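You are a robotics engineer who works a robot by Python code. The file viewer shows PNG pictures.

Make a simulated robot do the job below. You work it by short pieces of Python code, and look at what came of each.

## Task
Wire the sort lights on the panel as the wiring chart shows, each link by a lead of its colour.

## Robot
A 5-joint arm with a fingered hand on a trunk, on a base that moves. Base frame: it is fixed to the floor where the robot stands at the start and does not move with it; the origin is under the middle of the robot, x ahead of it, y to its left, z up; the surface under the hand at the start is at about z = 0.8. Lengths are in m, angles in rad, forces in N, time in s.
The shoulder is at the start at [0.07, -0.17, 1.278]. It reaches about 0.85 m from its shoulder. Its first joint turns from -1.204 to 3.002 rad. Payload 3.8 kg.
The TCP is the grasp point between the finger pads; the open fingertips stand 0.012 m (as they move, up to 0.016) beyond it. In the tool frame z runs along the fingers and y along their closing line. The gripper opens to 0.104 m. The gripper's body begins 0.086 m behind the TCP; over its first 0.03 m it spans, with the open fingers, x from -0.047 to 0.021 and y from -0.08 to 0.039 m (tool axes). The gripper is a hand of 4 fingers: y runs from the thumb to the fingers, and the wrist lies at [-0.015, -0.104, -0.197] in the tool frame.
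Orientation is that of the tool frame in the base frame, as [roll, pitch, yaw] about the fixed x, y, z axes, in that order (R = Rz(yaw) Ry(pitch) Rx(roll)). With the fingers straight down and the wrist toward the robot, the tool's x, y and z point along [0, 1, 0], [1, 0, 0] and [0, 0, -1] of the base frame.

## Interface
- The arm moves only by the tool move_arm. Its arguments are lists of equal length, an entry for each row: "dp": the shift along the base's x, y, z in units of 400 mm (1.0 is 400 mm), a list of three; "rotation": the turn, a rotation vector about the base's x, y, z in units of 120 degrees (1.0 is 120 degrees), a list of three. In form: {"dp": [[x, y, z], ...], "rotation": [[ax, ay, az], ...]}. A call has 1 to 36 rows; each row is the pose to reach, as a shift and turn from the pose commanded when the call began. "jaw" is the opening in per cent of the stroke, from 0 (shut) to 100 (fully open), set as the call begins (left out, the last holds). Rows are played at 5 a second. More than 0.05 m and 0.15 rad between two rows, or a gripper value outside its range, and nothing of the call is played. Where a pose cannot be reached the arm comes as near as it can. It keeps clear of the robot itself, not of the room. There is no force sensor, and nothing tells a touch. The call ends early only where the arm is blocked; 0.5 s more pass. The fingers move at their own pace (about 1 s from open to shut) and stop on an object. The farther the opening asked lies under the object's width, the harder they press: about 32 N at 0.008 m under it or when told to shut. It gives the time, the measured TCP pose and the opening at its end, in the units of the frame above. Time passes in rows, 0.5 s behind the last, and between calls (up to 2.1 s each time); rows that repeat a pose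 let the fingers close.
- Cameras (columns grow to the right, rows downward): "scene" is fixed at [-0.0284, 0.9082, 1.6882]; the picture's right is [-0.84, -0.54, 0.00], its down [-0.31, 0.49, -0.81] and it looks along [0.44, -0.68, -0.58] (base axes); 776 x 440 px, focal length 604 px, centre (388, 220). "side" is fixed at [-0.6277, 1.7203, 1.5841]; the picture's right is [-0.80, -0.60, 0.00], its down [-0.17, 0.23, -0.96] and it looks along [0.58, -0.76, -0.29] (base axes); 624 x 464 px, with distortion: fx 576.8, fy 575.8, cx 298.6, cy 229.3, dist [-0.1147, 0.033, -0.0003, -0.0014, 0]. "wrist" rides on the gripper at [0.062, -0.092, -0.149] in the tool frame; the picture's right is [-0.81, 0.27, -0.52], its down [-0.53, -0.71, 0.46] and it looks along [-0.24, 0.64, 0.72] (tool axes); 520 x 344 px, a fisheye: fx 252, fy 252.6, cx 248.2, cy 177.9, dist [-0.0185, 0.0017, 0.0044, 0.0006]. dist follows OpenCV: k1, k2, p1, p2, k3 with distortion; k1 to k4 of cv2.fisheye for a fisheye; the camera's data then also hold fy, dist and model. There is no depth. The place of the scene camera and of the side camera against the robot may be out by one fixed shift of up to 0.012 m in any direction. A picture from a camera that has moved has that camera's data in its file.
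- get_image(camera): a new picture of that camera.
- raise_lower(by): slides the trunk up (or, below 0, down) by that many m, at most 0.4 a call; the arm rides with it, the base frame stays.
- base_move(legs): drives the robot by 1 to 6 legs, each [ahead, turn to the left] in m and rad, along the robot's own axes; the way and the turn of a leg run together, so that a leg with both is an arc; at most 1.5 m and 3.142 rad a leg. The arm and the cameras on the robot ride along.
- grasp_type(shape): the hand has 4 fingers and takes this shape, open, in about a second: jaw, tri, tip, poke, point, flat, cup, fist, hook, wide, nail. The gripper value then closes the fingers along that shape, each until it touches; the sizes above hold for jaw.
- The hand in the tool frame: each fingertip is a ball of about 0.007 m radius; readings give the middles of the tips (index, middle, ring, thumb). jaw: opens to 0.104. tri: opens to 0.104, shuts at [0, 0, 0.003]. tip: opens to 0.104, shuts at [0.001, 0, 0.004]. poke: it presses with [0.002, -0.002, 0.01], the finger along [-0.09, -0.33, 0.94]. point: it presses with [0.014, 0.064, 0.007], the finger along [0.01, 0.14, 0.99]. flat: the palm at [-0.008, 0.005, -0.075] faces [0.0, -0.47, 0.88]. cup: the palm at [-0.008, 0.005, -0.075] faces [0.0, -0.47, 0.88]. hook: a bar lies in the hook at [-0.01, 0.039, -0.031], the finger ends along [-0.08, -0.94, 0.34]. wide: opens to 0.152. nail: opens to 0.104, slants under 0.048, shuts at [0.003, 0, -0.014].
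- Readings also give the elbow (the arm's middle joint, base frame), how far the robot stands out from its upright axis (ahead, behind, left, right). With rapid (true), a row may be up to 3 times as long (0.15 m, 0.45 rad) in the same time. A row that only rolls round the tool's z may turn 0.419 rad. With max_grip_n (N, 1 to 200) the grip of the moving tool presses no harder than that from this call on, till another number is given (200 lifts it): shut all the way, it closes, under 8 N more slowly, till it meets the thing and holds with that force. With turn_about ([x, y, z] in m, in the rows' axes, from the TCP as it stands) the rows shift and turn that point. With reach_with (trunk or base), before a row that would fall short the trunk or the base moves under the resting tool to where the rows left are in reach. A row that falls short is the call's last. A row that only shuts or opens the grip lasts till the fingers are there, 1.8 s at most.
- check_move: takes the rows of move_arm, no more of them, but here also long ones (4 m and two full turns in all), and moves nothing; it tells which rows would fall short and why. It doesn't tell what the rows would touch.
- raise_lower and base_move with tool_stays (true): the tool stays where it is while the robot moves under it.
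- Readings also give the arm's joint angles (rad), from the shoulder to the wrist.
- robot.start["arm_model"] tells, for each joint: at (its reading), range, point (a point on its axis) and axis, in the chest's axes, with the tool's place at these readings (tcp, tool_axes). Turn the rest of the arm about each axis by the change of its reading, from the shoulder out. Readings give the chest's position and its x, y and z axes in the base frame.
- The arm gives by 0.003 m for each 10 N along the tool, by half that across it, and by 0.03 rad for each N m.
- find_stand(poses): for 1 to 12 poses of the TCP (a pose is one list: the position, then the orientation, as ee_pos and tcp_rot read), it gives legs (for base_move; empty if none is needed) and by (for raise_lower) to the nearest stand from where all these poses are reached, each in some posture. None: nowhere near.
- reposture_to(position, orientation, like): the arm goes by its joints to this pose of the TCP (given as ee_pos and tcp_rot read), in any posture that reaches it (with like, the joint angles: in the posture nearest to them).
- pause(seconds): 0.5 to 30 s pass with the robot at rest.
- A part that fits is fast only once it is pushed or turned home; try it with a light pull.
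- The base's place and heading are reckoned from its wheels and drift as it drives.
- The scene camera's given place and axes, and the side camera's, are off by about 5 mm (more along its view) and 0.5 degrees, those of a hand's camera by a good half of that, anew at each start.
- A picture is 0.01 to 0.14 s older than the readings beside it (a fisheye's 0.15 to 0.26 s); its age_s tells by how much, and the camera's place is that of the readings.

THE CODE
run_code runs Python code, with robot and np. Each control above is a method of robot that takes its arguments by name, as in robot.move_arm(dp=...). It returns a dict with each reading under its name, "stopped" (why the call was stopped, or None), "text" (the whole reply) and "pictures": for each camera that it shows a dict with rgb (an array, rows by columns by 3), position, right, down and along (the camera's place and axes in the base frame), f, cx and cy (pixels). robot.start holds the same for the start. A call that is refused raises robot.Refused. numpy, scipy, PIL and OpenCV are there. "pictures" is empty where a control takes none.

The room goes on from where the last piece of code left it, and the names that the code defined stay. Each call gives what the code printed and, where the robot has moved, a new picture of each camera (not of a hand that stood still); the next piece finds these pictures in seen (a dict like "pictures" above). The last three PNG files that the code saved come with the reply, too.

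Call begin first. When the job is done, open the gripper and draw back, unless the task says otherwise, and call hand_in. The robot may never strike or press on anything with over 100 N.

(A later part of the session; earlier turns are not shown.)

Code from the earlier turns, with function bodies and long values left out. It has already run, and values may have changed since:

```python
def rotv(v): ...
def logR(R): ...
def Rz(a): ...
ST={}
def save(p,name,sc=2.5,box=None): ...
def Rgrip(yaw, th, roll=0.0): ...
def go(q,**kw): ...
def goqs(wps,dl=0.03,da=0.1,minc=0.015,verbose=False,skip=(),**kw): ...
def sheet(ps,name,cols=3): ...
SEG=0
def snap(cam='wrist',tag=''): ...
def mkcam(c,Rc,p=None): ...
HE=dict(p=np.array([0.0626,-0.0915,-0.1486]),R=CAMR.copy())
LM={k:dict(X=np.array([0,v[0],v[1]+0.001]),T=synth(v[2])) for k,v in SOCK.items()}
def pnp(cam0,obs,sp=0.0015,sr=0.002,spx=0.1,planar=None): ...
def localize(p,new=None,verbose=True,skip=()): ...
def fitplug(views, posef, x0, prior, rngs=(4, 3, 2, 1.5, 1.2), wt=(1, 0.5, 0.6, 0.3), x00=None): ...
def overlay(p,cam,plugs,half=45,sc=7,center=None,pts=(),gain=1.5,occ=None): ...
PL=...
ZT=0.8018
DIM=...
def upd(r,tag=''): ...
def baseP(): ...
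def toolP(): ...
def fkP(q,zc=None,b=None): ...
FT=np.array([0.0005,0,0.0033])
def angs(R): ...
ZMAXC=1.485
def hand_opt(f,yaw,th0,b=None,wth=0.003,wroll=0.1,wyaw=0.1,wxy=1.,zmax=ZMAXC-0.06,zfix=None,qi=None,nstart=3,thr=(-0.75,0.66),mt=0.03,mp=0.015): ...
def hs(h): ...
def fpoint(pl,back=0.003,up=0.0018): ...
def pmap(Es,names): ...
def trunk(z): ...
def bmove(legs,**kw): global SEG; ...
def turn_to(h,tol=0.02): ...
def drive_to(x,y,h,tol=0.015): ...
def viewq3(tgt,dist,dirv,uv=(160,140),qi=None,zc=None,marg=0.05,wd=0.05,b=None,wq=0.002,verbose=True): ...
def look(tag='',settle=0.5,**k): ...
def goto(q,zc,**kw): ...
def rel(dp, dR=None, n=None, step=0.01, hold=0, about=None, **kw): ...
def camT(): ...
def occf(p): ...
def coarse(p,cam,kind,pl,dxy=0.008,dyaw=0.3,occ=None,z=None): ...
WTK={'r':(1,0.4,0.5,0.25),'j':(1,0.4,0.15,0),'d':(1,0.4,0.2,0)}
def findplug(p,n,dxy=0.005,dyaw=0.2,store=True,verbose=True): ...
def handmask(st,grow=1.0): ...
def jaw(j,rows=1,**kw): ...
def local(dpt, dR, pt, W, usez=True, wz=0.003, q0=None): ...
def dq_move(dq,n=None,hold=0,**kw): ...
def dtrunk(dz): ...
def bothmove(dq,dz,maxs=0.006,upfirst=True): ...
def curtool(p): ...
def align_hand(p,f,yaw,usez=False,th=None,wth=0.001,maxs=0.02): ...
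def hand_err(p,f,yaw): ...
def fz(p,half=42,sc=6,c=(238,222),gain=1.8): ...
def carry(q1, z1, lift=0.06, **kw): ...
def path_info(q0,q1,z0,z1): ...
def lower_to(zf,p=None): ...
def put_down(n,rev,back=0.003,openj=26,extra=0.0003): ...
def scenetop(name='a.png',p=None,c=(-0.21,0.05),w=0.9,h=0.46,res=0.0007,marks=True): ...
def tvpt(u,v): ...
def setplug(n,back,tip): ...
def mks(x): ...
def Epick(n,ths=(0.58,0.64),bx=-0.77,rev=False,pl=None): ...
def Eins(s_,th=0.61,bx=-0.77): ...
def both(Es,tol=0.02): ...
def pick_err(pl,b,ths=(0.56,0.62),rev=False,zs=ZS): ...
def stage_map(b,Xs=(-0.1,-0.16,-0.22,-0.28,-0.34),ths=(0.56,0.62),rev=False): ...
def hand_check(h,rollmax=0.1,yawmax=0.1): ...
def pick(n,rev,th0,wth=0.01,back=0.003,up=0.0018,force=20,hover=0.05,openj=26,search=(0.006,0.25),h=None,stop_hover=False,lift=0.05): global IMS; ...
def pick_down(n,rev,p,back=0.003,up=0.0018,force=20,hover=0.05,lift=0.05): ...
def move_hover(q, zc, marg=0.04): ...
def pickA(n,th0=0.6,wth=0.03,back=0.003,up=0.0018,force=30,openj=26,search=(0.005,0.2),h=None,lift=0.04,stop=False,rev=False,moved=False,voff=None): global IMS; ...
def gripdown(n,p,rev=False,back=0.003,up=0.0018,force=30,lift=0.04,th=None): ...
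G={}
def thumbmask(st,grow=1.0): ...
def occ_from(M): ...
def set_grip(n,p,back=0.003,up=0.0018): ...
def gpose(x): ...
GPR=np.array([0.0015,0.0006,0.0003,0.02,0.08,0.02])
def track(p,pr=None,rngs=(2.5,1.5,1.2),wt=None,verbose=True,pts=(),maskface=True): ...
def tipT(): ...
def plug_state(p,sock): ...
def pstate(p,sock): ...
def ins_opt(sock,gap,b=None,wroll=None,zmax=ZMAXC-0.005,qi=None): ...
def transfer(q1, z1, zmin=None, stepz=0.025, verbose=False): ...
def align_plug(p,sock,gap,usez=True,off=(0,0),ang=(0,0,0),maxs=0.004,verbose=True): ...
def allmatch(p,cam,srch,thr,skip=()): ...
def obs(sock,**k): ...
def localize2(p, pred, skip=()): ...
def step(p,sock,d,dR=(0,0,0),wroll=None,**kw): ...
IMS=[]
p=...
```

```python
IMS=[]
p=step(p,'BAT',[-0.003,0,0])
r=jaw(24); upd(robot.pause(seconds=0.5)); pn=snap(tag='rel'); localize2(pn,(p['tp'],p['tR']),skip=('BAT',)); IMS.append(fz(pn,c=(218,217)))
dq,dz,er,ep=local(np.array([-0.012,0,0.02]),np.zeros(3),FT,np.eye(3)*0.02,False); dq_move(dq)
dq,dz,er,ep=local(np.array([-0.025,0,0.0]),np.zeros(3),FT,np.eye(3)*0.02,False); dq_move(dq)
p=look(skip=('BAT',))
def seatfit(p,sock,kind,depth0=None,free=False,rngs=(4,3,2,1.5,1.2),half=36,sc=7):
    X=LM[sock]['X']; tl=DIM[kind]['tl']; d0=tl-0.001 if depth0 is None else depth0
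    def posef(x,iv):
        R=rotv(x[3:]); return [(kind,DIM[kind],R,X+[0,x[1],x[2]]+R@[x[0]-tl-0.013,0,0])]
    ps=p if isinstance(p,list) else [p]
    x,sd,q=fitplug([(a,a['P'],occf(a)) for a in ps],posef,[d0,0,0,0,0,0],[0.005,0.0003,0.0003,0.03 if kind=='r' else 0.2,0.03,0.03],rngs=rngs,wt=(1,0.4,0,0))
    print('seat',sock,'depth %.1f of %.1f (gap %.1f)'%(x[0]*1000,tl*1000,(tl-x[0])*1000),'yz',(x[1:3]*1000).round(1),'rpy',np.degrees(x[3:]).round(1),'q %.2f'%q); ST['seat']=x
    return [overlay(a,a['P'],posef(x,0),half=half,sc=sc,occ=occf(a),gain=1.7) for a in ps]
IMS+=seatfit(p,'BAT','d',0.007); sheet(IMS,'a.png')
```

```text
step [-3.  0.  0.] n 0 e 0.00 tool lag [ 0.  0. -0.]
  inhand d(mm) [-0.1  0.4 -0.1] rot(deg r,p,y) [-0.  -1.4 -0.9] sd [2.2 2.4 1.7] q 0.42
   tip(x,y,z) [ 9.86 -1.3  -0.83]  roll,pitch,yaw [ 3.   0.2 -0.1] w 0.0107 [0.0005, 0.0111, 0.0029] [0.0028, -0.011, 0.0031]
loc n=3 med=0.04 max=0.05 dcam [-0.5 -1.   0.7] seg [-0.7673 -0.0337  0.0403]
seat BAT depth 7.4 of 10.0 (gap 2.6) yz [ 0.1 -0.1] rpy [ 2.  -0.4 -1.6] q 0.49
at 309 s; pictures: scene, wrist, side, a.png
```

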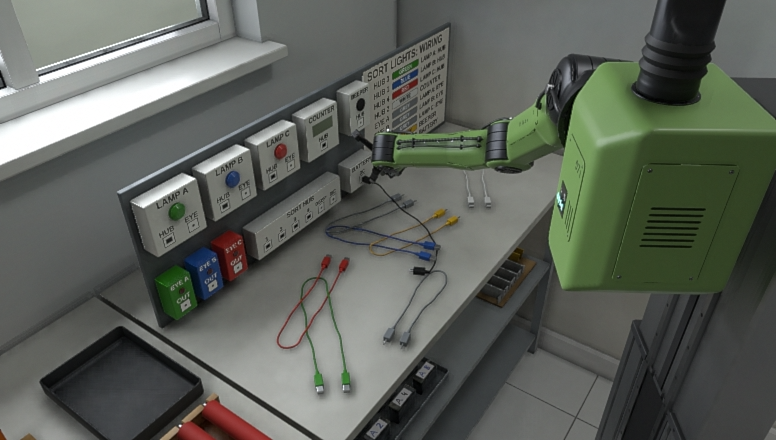

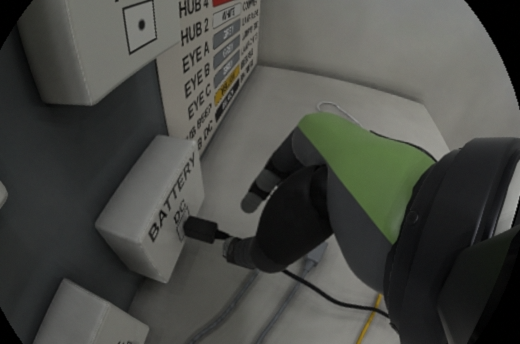

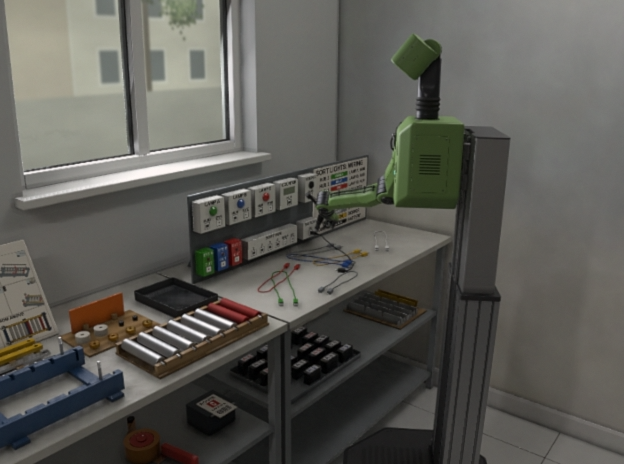

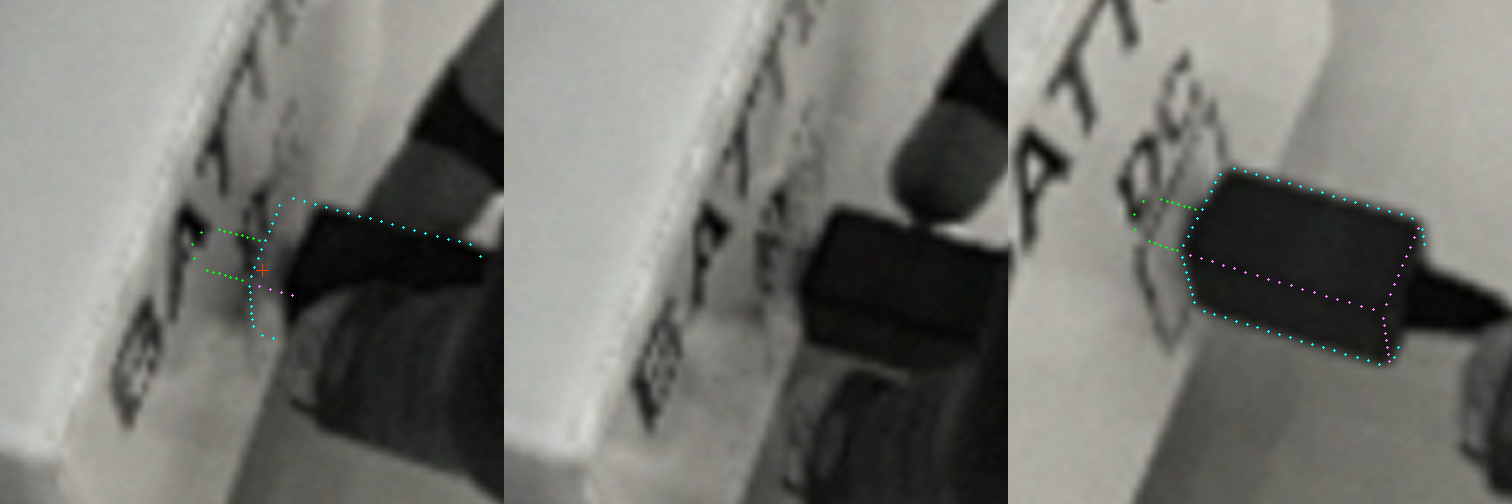

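```python
def fmove(d,W=None,hold=0,**kw):
    dq,dz,er,ep=local(np.array(d,float),np.zeros(3),FT,np.diag([0.02,0.03,0.03]) if W is None else W,False); return dq_move(dq,hold=hold,**kw)
def regrip_seated(sock,kind,depth,p,back=0.004,force=25):
    f=LM[sock]['X']+[depth-DIM[kind]['tl']-0.013-back,0,0.0005]
    align_hand(p,f+[-0.004,0,0.02],0.); p=look(skip=(sock,),verbose=False); print(hand_err(p,f,0))
    tp,tR=curtool(p); d=f-(tp+tR@FT); fmove([d[0],d[1],0]); dtrunk(d[2])
    p=look(skip=(sock,),verbose=False); print(hand_err(p,f,0)); IMS.append(fz(p,c=(218,217)))
    r=jaw(0,max_grip_n=force); print('grip',r['grip_width'],r['fingertips'][0],r['fingertips'][3]); return p
def shove(total,stp=0.002):
    X0=toolP()[0].copy(); n=int(round(total/stp))
    for i in range(n):
        fmove([total/n,0,0],hold=2); pn=snap(tag='push'); IMS.append(fz(pn,c=(218,217)))
        print('  pushed %.1f moved %.1f'%((i+1)*total/n*1000,(toolP()[0]-X0)[0]*1000),ST['r']['grip_width'],ST['r']['fingertips'][0],ST['r']['fingertips'][3])
def release_check(sock,kind,ease=0.004,j=24):
    if ease: fmove([-ease,0,0])
    jaw(j); fmove([-0.008,0,0.02]); fmove([-0.03,0,0]); p=look(skip=(sock,)); IMS.extend(seatfit(p,sock,kind)); return p
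IMS=[]
p=regrip_seated('BAT','d',0.0074,p); shove(0.010,0.0025); p=release_check('BAT','d',0.005); sheet(IMS,'a.png')
```

```text
align d [26.3  0.2 -2.1] dR [32. -1. 49.] dz 0.0 left [ -0. -14.  -0.]
localize: too few 2
err(along,left,up) [-4.5  0.9 19.1] dyaw -0.008 th 0.55 roll 0.002
localize: too few 2
err(along,left,up) [ 0.9  0.3 -0.6] dyaw -0.005 th 0.55 roll 0.009
grip 0.0103 [0.0003, 0.0112, 0.0036] [-0.0002, -0.0113, 0.0023]
  pushed 2.5 moved 1.2 0.0101 [0.0003, 0.0112, 0.0036] [-0.0008, -0.0123, 0.002]
  pushed 5.0 moved 0.6 0.01 [0.0009, 0.0113, 0.0034] [-0.0019, -0.0124, 0.0023]
  pushed 7.5 moved 1.3 0.01 [0.001, 0.0109, 0.0044] [-0.0019, -0.0124, 0.0023]
  pushed 10.0 moved 3.2 0.0095 [0.001, 0.0109, 0.0044] [-0.0019, -0.0124, 0.0023]
loc n=3 med=0.04 max=0.04 dcam [ 0.4 -0.3  0.7] seg [-0.7674 -0.0339  0.0404]
seat BAT depth 9.4 of 10.0 (gap 0.6) yz [ 0.  -0.1] rpy [-0.4 -0.3 -0.4] q 0.52
at 322 s; pictures: scene, wrist, side, a.png
```

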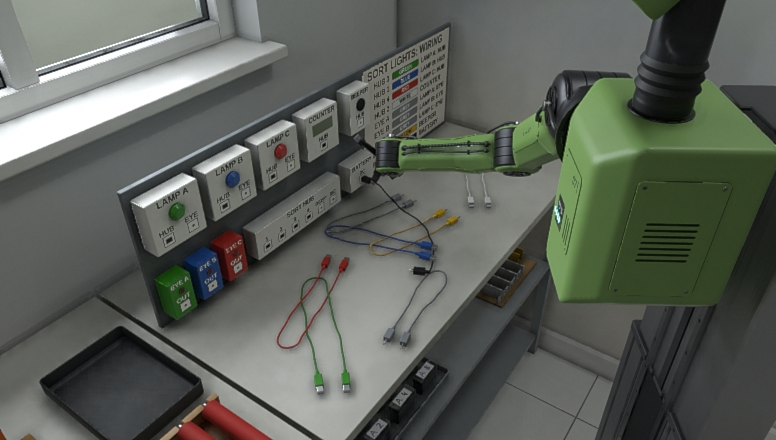

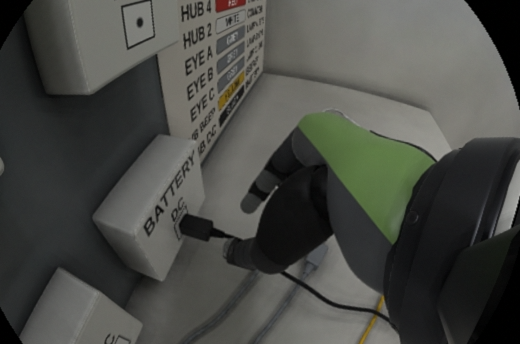

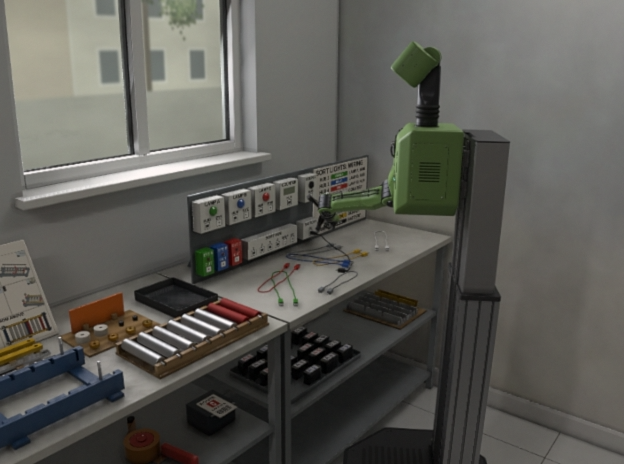

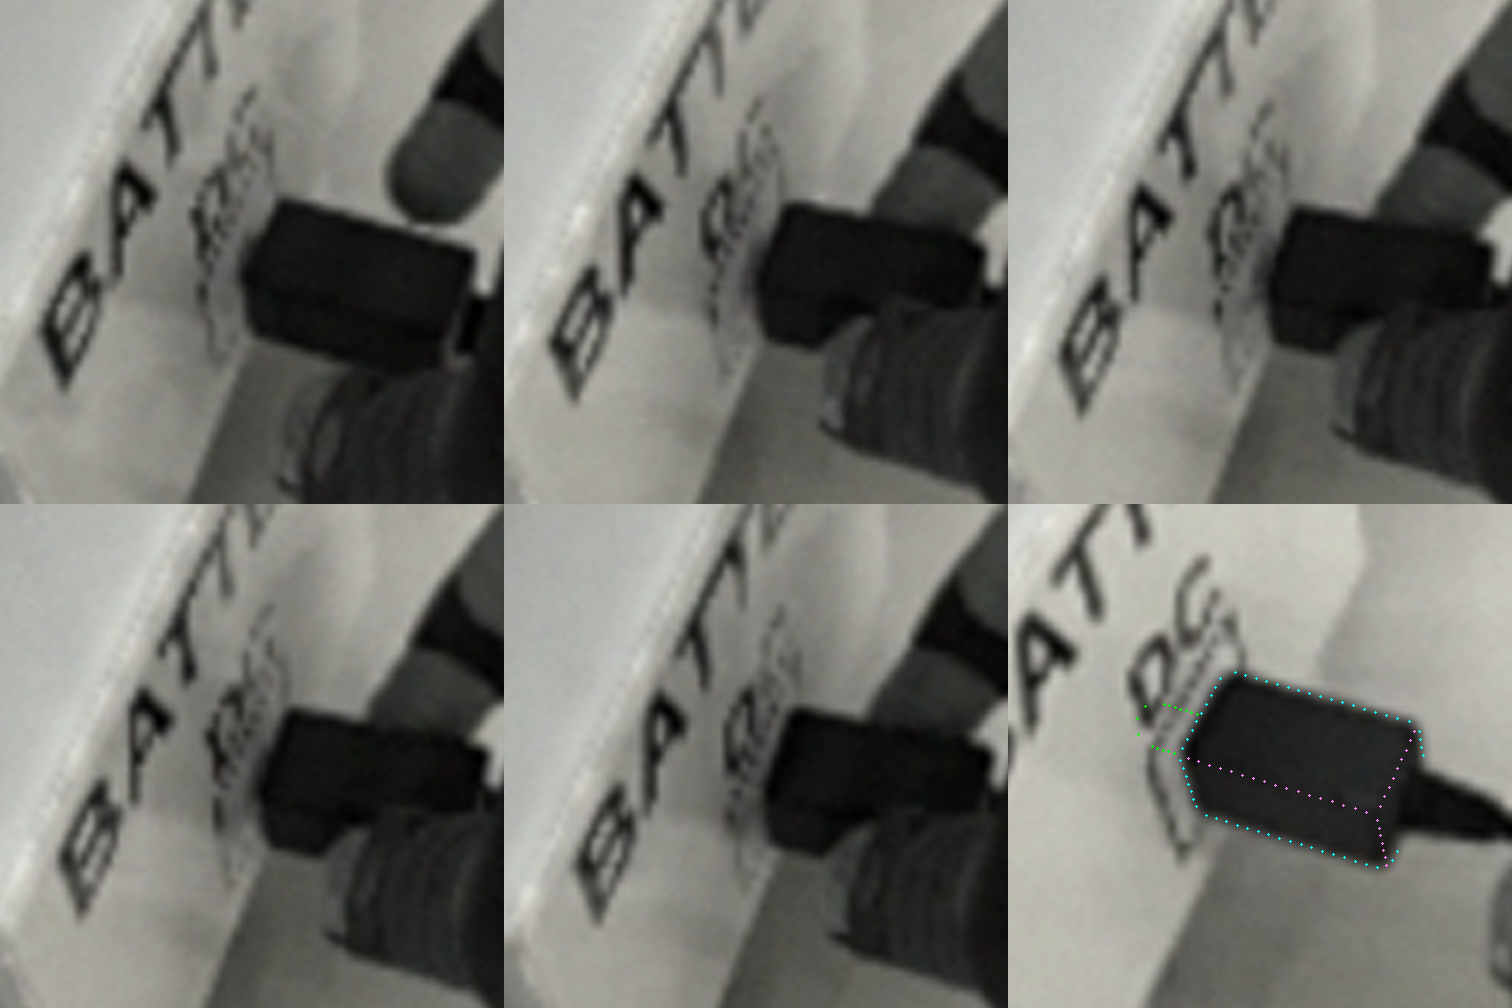

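```python
IMS=[]
p=regrip_seated('BAT','d',0.0094,p,force=30); shove(0.009,0.003); p=release_check('BAT','d',0.006); sheet(IMS,'a.png')
```

```text
align d [30.9  0.4 -0.6] dR [69. -0. 15.] dz 0.0 left [ -0. -75.  -0.]
err(along,left,up) [-5.   0.7 18.8] dyaw -0.000 th 0.64 roll -0.000
err(along,left,up) [0.5 0.2 0.4] dyaw 0.003 th 0.63 roll 0.008
grip 0.0087 [0.0004, 0.0108, 0.0042] [0.0007, -0.0123, 0.0027]
  pushed 3.0 moved 1.5 0.0086 [0.0004, 0.0108, 0.0042] [0.0005, -0.012, 0.0016]
  pushed 6.0 moved 0.9 0.0086 [0.0004, 0.0108, 0.0042] [-0.0017, -0.012, 0.0017]
  pushed 9.0 moved 1.5 0.0087 [0.0004, 0.0108, 0.0042] [-0.0017, -0.012, 0.0017]
loc n=4 med=0.05 max=0.07 dcam [-0.5  0.3  1.2] seg [-0.7677 -0.0341  0.0405]
seat BAT depth 9.4 of 10.0 (gap 0.6) yz [ 0.  -0.1] rpy [ 1.1  0.2 -0.1] q 0.53
at 334 s; pictures: scene, wrist, side, a.png
```

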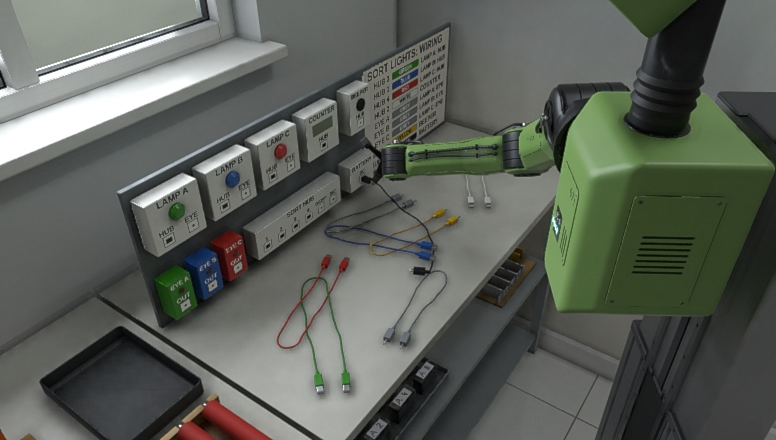

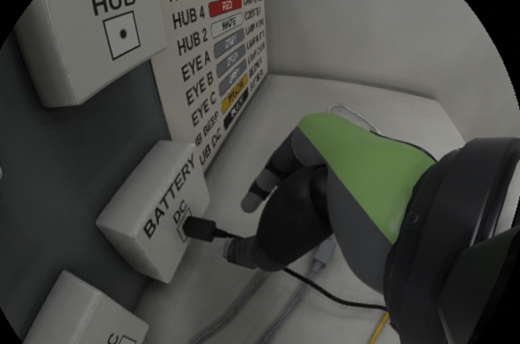

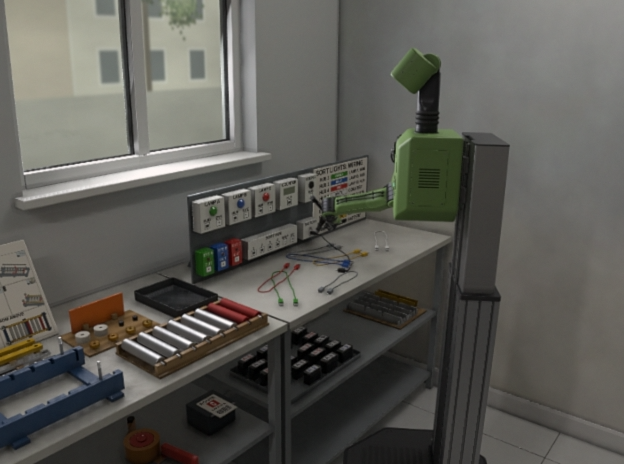

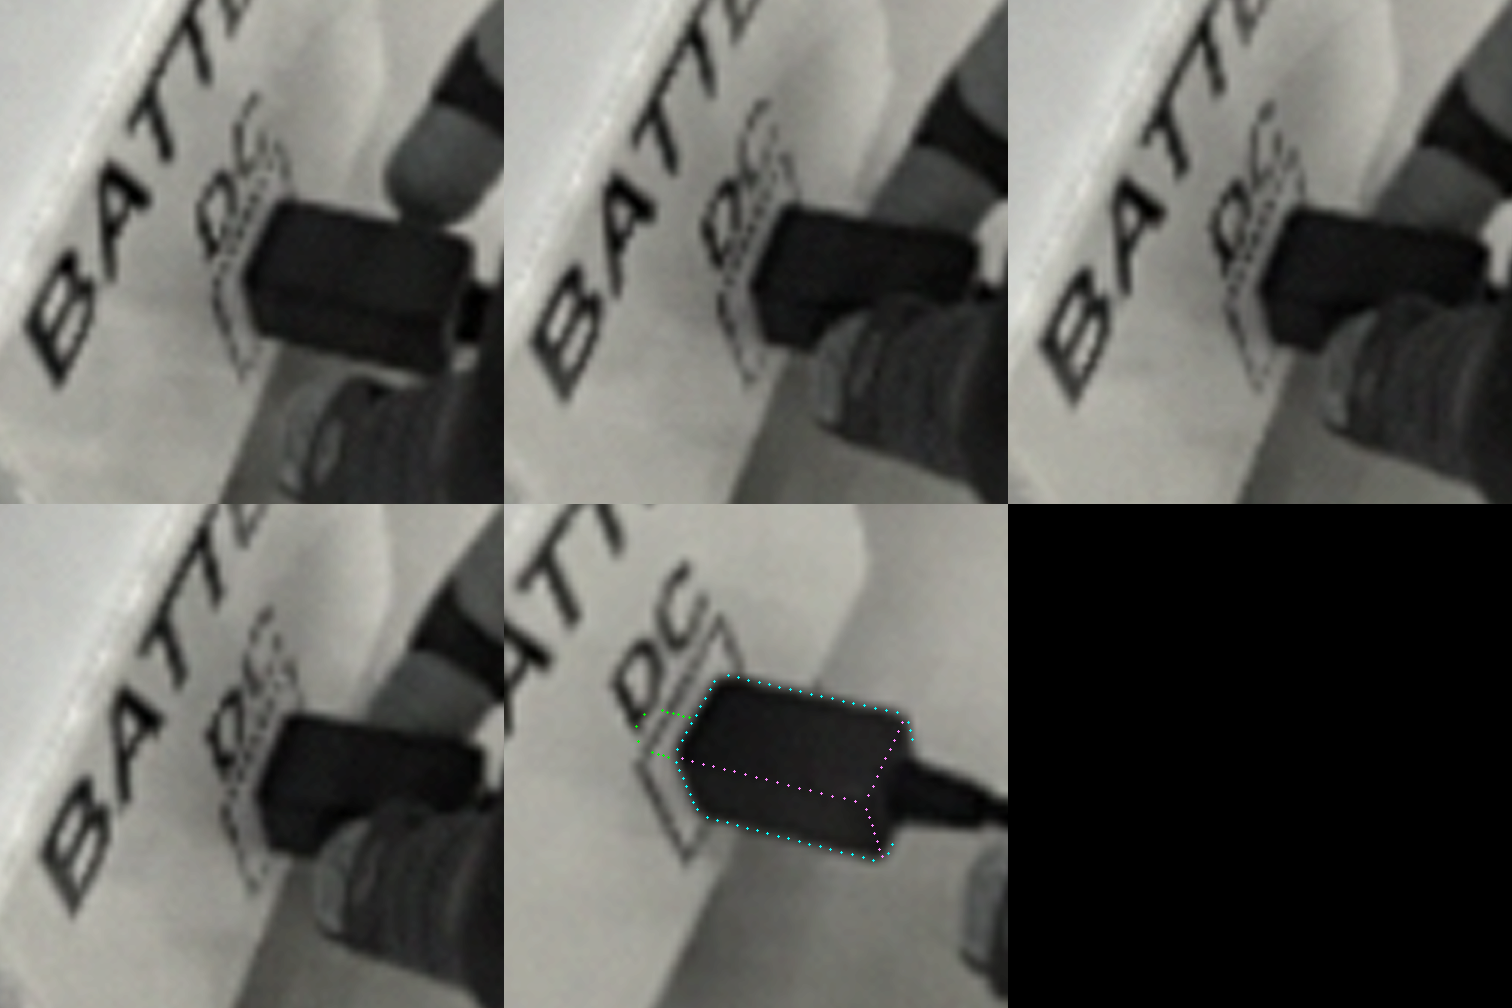

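```python
DONE={'BAT':'k2'}; PL.pop('k2')
def retreat(dx=-0.06,dz=0.04):
    fmove([dx,0,dz],W=np.eye(3)*0.005)
def stand_info(n,sock,ths=(0.58,0.64)):
    Es=[Epick(n,ths),Eins(sock)]; pmap(Es,[n,sock]); return both(Es)
retreat(); 
q=viewq3([-0.25,0.0,ZT],0.25,[0.3,-0.3,-1],uv=(150,170),qi=ST['q'],marg=0.06); go(q); p=look(); sp=scenetop()
```

```text
view q [-0.46  0.73  2.25 -1.96  1.85] tcp [-0.335 -0.016  0.874] cam [-0.331  0.104  1.015] pix [146. 176.] [(0.06, 'tip'), (0.297, 'cam'), (0.528, 'upper')]
localize: too few 0
at 340 s; pictures: scene, wrist, side, a.png
```

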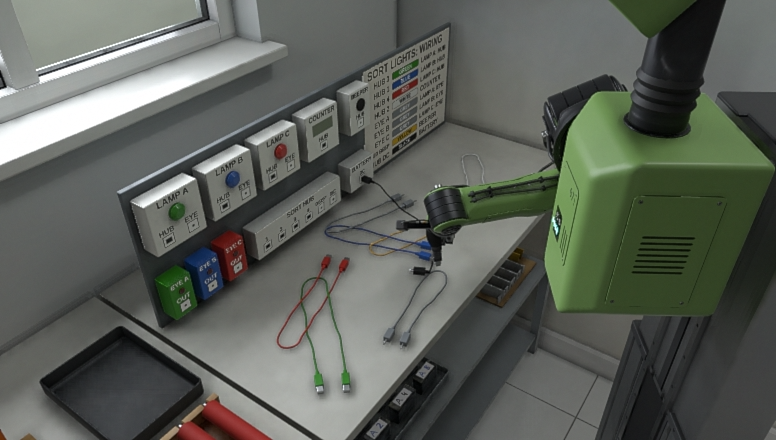

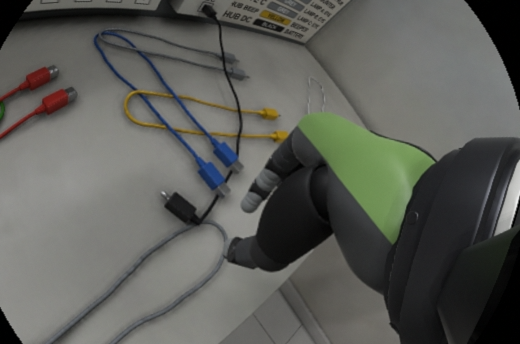

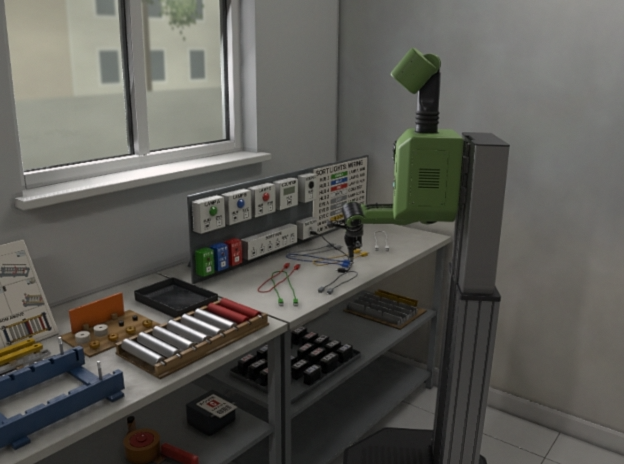

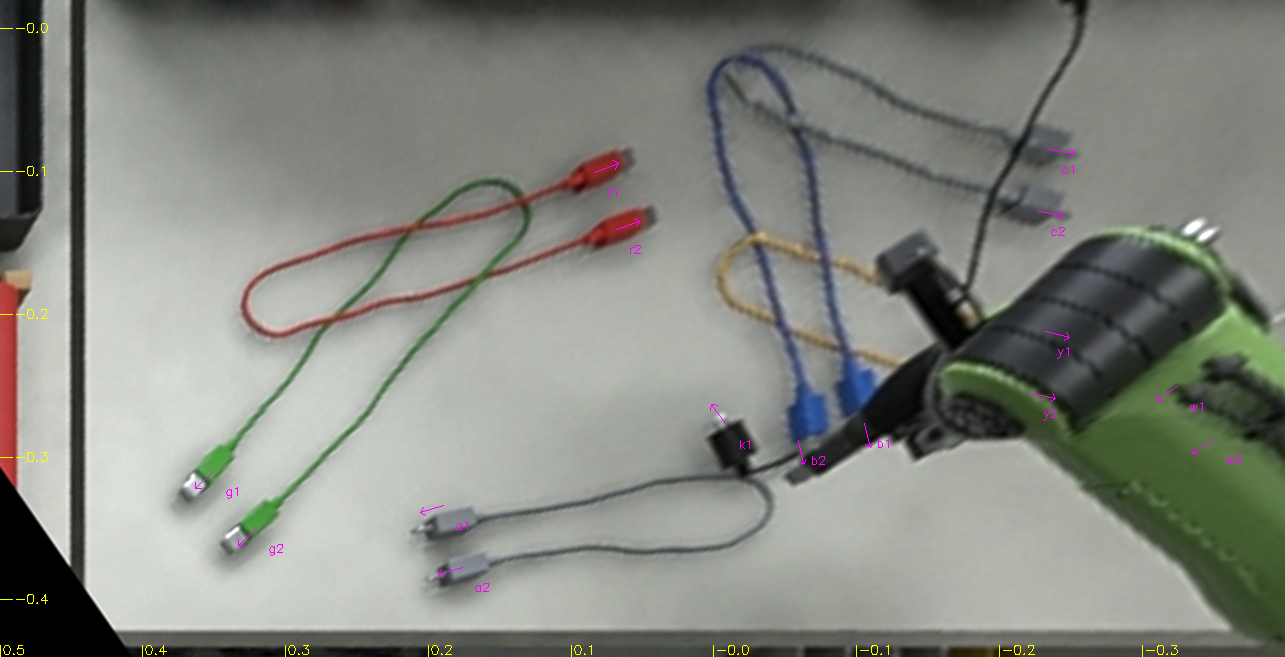

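```python
setplug('k1',(738,465),(719,413)); setplug('b2',(806,393),(812,452)); setplug('b1',(852,367),(862,425))
ims=[findplug(p,n,0.008,0.3) for n in('k1','b2','b1')]; sheet(ims,'a.png')
h=hand_opt(fpoint(PL['k1']),PL['k1'][2],0.62,wth=0.03,zmax=ZMAXC-0.04); print(hs(h))
```

```text
k1 [-0.292 -0.012  0.35 ]
b2 [-0.27  -0.066 -3.04 ]
b1 [-0.251 -0.099 -2.971]
k1 [-0.2916 -0.0114  0.4516] moved [0.4 0.5 5.8] score 9.5 q 0.62
b2 [-0.2744 -0.0637 -2.9621] moved [-4.6  2.3  4.5] score 9.4 q 0.55
b1 [-0.2569 -0.0987 -2.8683] moved [-5.6  0.4  5.9] score 9.7 q 0.56
q [-0.91  1.32  2.44 -1.6   2.95] zc 1.181 err [0.1 0.2 0. ] dyaw -0.00 th 0.53 roll -0.00
at 340 s; pictures: a.png
```

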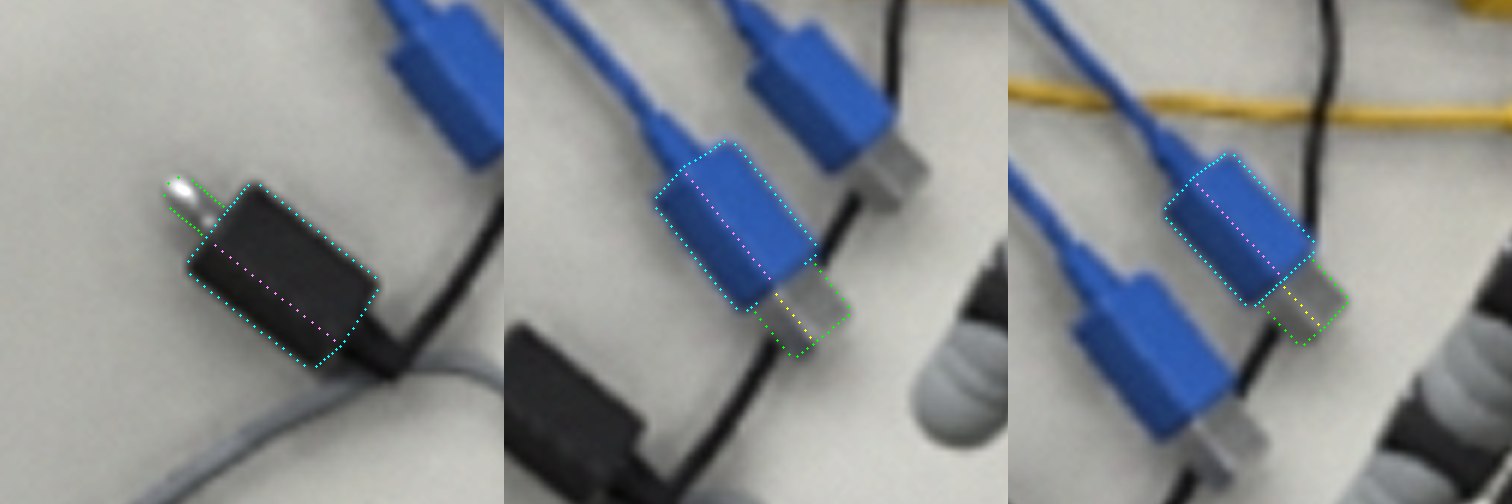

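```python
EST={}
def est_fuse():
    tp,tR=toolP()
    if not EST or EST['seg']!=SEG: EST.update(tp=tp,tR=tR,k=1.,seg=SEG); return
    w=1/(EST['k']+1); EST['tp']=EST['tp']+w*(tp-EST['tp']); EST['tR']=rotv(w*logR(tR@EST['tR'].T))@EST['tR']; EST['k']=min(EST['k']+1,8)
    if np.linalg.norm(EST['tp']-tp)>0.004: EST.update(tp=tp,tR=tR,k=1.)
_dq_move=dq_move;_dtrunk=dtrunk;_goqs=goqs;_trunk=trunk
def dq_move(dq,**kw):
    a,A=fkP(ST['q']);b_,B_=fkP(ST['q']+dq); r=_dq_move(dq,**kw)
    if EST: EST['tp']=EST['tp']+b_-a; EST['tR']=B_@A.T@EST['tR']; EST['k']=1/(1/EST['k']+(np.linalg.norm(b_-a)/0.05)**2+0.05)
    est_fuse(); return r
def dtrunk(dz):
    if abs(dz)<0.0002: return
    _dtrunk(dz)
    if EST: EST['tp']=EST['tp']+[0,0,dz]
    est_fuse()
def trunk(z): dz=z-ST['cp'][2]; dtrunk(dz) if abs(dz)<=0.4 else (_trunk(z),EST.clear())
def goqs(*a,**k):
    EST.clear(); r=_goqs(*a,**k); est_fuse(); return r
def look(tag='',settle=0.5,**k):
    if settle: upd(robot.pause(seconds=settle),'pause')
    p=snap(tag=tag); p['ok']=localize(p,**k)
    if p['ok']: EST.update(tp=p['tp'],tR=p['tR'],k=6.,seg=SEG)
    else:
        if not EST or EST['seg']!=SEG: est_fuse()
        p['tp'],p['tR']=EST['tp'],EST['tR']; p['P']=mkcam(p['tp']+p['tR']@HE['p'],p['tR']@HE['R'])
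    return p
def curtool(p): return p['tp'],p['tR']
def track(p,pr=None,rngs=(2.5,1.5,1.2),wt=None,verbose=True,pts=(),slide=False):
    kind=G['kind']; occ=occ_from(thumbmask(p['st'])); ct=camT(); pr=GPR if pr is None else pr
    wt=WTK[kind] if wt is None else wt
    tipX=(p['tp']+p['tR']@tipT())[0]
    if tipX>-0.0005: wt=(wt[0],wt[1],0,0)
    x,sd,q=fitplug([(p,ct,occ)],lambda x,iv:[(kind,DIM[kind],*gpose(x))],G['x'],pr,rngs=rngs,wt=wt,x00=G.get('xref',np.zeros(6)))
    G['x']=x; G['R'],G['t']=gpose(x); G['q']=q
    if verbose: print('  inhand d(mm)',(x[:3]*1000).round(1),'rot(deg r,p,y)',np.degrees(x[3:]).round(1),'q %.2f'%q)
    pts=[p['tR'].T@(X-p['tp']) for X in pts]
    return overlay(p,ct,[(kind,DIM[kind],G['R'],G['t'])],half=42,sc=6,center=(218,217),occ=occ,pts=pts,gain=1.7)
p=pickA('k1',h=h,force=12,lift=0.008)
set_grip('k1',ST['gp']); IMS.append(track(p)); sheet(IMS,'a.png')
```

```text
pick k1 q [-0.91  1.32  2.44 -1.6   2.95] zc 1.181 err [0.1 0.2 0. ] dyaw -0.00 th 0.53 roll -0.00
loc n=13 med=0.03 max=0.08 dcam [ 0.9 -0.1  0.7] seg [-0.7673 -0.0342  0.0406]
k1 [-0.2918 -0.0112  0.4432] moved [-0.2  0.3 -0.5] score 10.6 q 0.68
  align d [25.1  6.6  0. ] dR [ 5.  2. 29.] dz 0.0 left [ -0. -41.  -0.]
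err(along,left,up) [-0.4 -0.2 18.9] dyaw 0.001 th 0.54 roll 0.002
err(along,left,up) [-0.9  0.5  0.5] dyaw -0.000 th 0.54 roll 0.002
k1 [-0.2919 -0.0116  0.4767] moved [-0.1 -0.5  1.9] score 0.0 q 0.54
grip 0.0095 [0.0005, 0.0107, 0.0051] [0.0018, -0.016, 0.0039]
k1 [-0.2939 -0.0084  0.5988] moved [-2.2  2.8  8.9] score 5.4 q 0.54
grip 0.0135
grip: pinch in plug frame [-3.1 -2.4  1.4] yaw in hand 0.155 q 0.61
  inhand d(mm) [-0.9  0.3 -0.1] rot(deg r,p,y) [-0.1  2.5  0.1] q 0.64
at 351 s; pictures: scene, wrist, side, a.png
```

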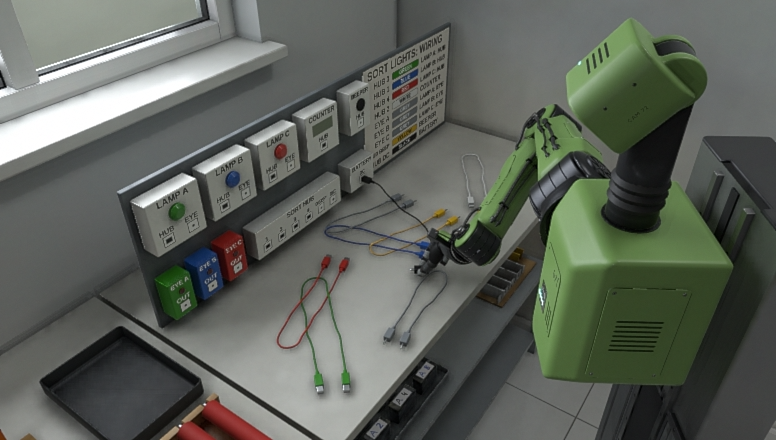

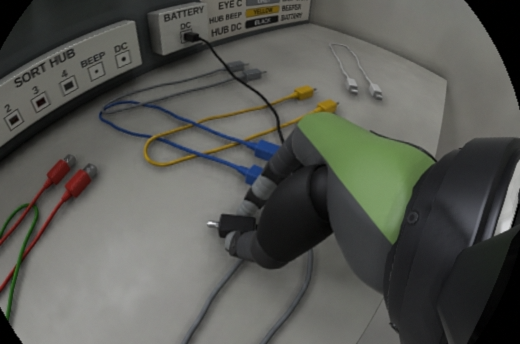

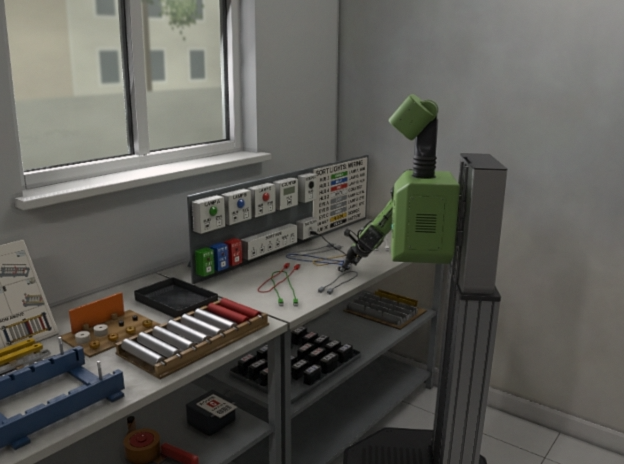

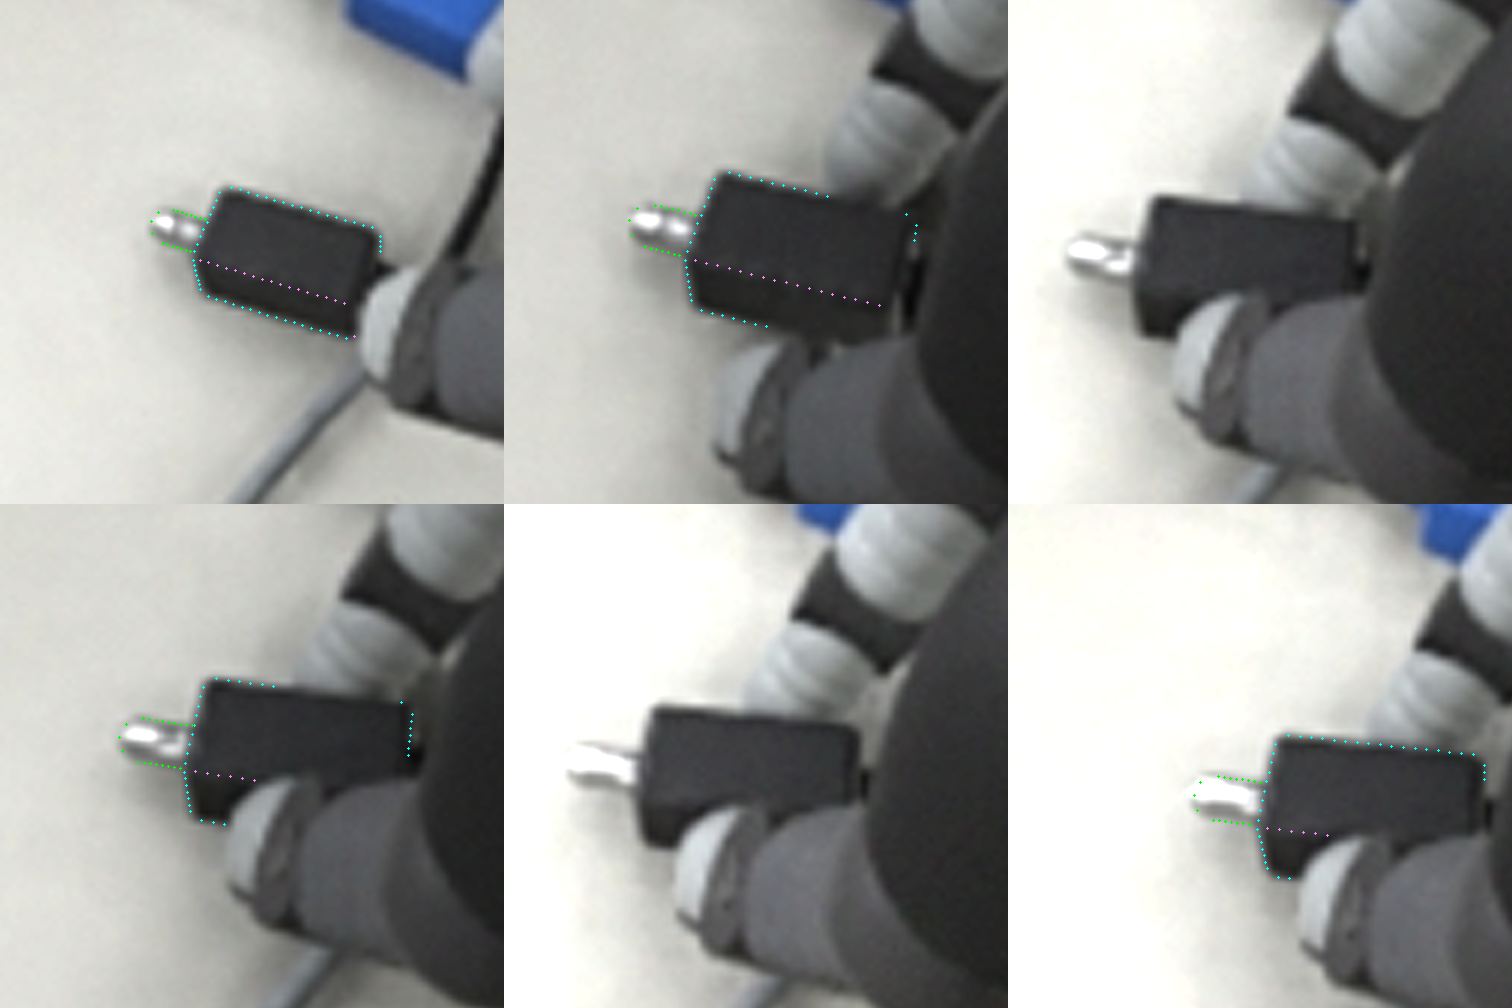

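```python
def fto(f,yaw=None,th=None,wr=0.01,wy=0.004,usez=False,maxs=0.02):
    tp,tR=toolP(); y_,t_,r_=angs(tR); yaw=y_ if yaw is None else yaw; th=t_ if th is None else th
    dq,dz,er,ep=local(np.array(f)-(tp+tR@FT),logR(Rgrip(yaw,th)@tR.T),FT,np.diag([wr,wr,wy])@Rz(-yaw),usez,wz=0.005)
    if np.linalg.norm(ep)>0.01: raise Exception('fto unreachable %s'%ep)
    if usez: bothmove(dq,dz,maxs)
    else: dq_move(dq)
    tp,tR=toolP(); print('at',(tp+tR@FT).round(3),np.round(angs(tR),2),'q',ST['q'].round(2))
dtrunk(0.012)
fto([-0.335,-0.03,0.83]); fto([-0.335,-0.11,0.83]); dtrunk(0.08); p=look()
save(track(p),'a.png',1)
```

```text
at [-0.335 -0.028  0.829] [ 0.13  0.47 -0.01] q [-0.67  0.94  2.5  -1.99  2.73]
at [-0.334 -0.111  0.829] [ 0.03  0.51 -0.22] q [-0.88  1.14  2.39 -1.98  2.99]
loc n=5 med=0.04 max=0.10 dcam [-0.5  0.3  0.7] seg [-0.7672 -0.0345  0.0411]
  inhand d(mm) [-0.8  0.2 -0.1] rot(deg r,p,y) [-0.2  0.7 -0.5] q 0.66
at 359 s; pictures: scene, wrist, side, a.png
```

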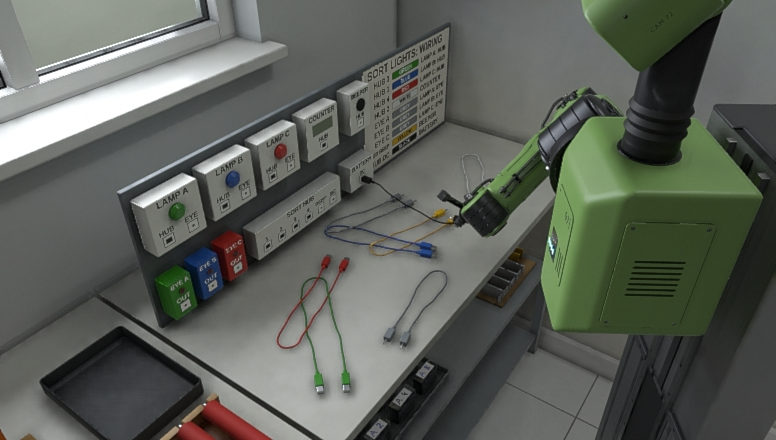

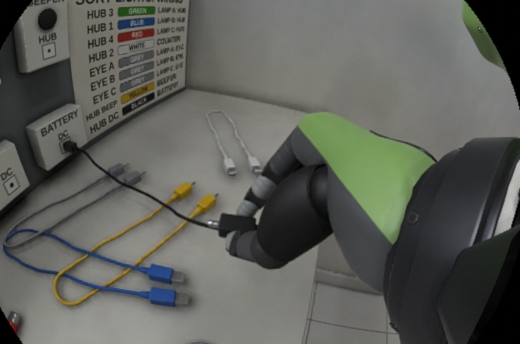

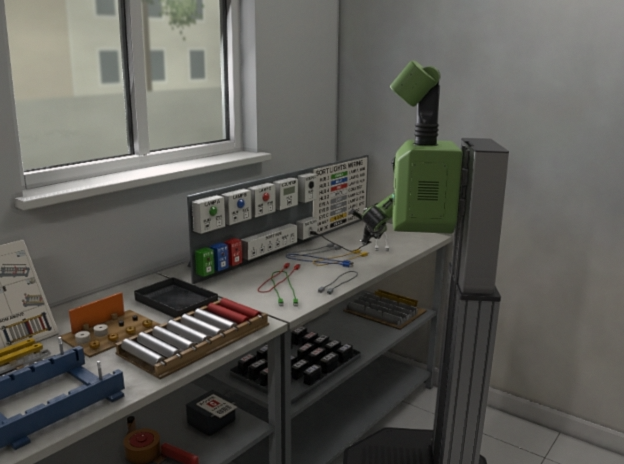

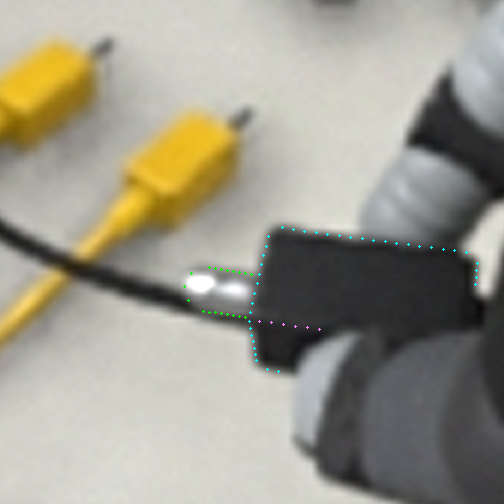

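```python
def place_opt(tgt,wyaw=0.03,wxy=0.5,b=None):
    # hand pose that lays the held plug level at tgt
    b=baseP() if b is None else b; Rp=Rz(tgt[2]); R=Rp@G['R'].T; f=np.array([tgt[0],tgt[1],ZT+0.0065])+R@(FT-G['t']); y_,t_,r_=angs(R)
    h=hand_opt(f,y_,t_,b=b,wth=0.03,wroll=0.05,wyaw=wyaw,wxy=wxy,zmax=ZMAXC-0.045,thr=(-0.8,0.75)); print('place',hs(h),'want th %.2f'%t_); return h
def lay(n,openj=26,up=0.045,voff=(-0.028,0.006,0),search=(0.008,0.4)):
    p=look(verbose=False); zc_=lambda p:(p['tp']+p['tR']@G['t'])[2]
    dtrunk(ZT+0.0065+0.01-zc_(p)); p=look(verbose=False)
    fz_=(p['tp']+p['tR']@FT)[2]; dtrunk(max(ZT+0.0065+0.0002-zc_(p),ZT+0.0075-fz_)); p=look(verbose=False)
    c=p['tp']+p['tR']@G['t']; d=(p['tR']@G['R'])[:,0]; PL[n]=[c[0],c[1],np.arctan2(d[1],d[0])]
    jaw(openj); dtrunk(up); y_,t_,r_=angs(p['tR'])
    if t_>0: fmove(Rz(y_)@np.array(voff))
    p=look(); IMS.append(findplug(p,n,*search)); return p
IMS=[]
g=place_opt((-0.132,-0.125,0.1)); transfer(g['q'],g['zc']+0.07,verbose=True)
sp=scenetop('b.png')
p=lay('k1'); sheet(IMS,'a.png',1)
```

```text
place q [-0.19  0.83  1.51 -1.39  2.51] zc 1.289 err [ 0.  0. -0.] dyaw -0.00 th 0.55 roll -0.00 want th 0.55
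    [-0.284 -0.115  0.891]
    [-0.234 -0.119  0.883]
    [-0.184 -0.124  0.876]
    [-0.134 -0.128  0.876]
loc n=6 med=0.06 max=0.15 dcam [-0.1  0.2  0.5] seg [-0.7674 -0.0347  0.041 ]
k1 [-0.1333 -0.1213  0.2733] moved [-1.6  3.6 10. ] score 9.7 q 0.62
at 376 s; pictures: scene, wrist, side, b.png, a.png
```

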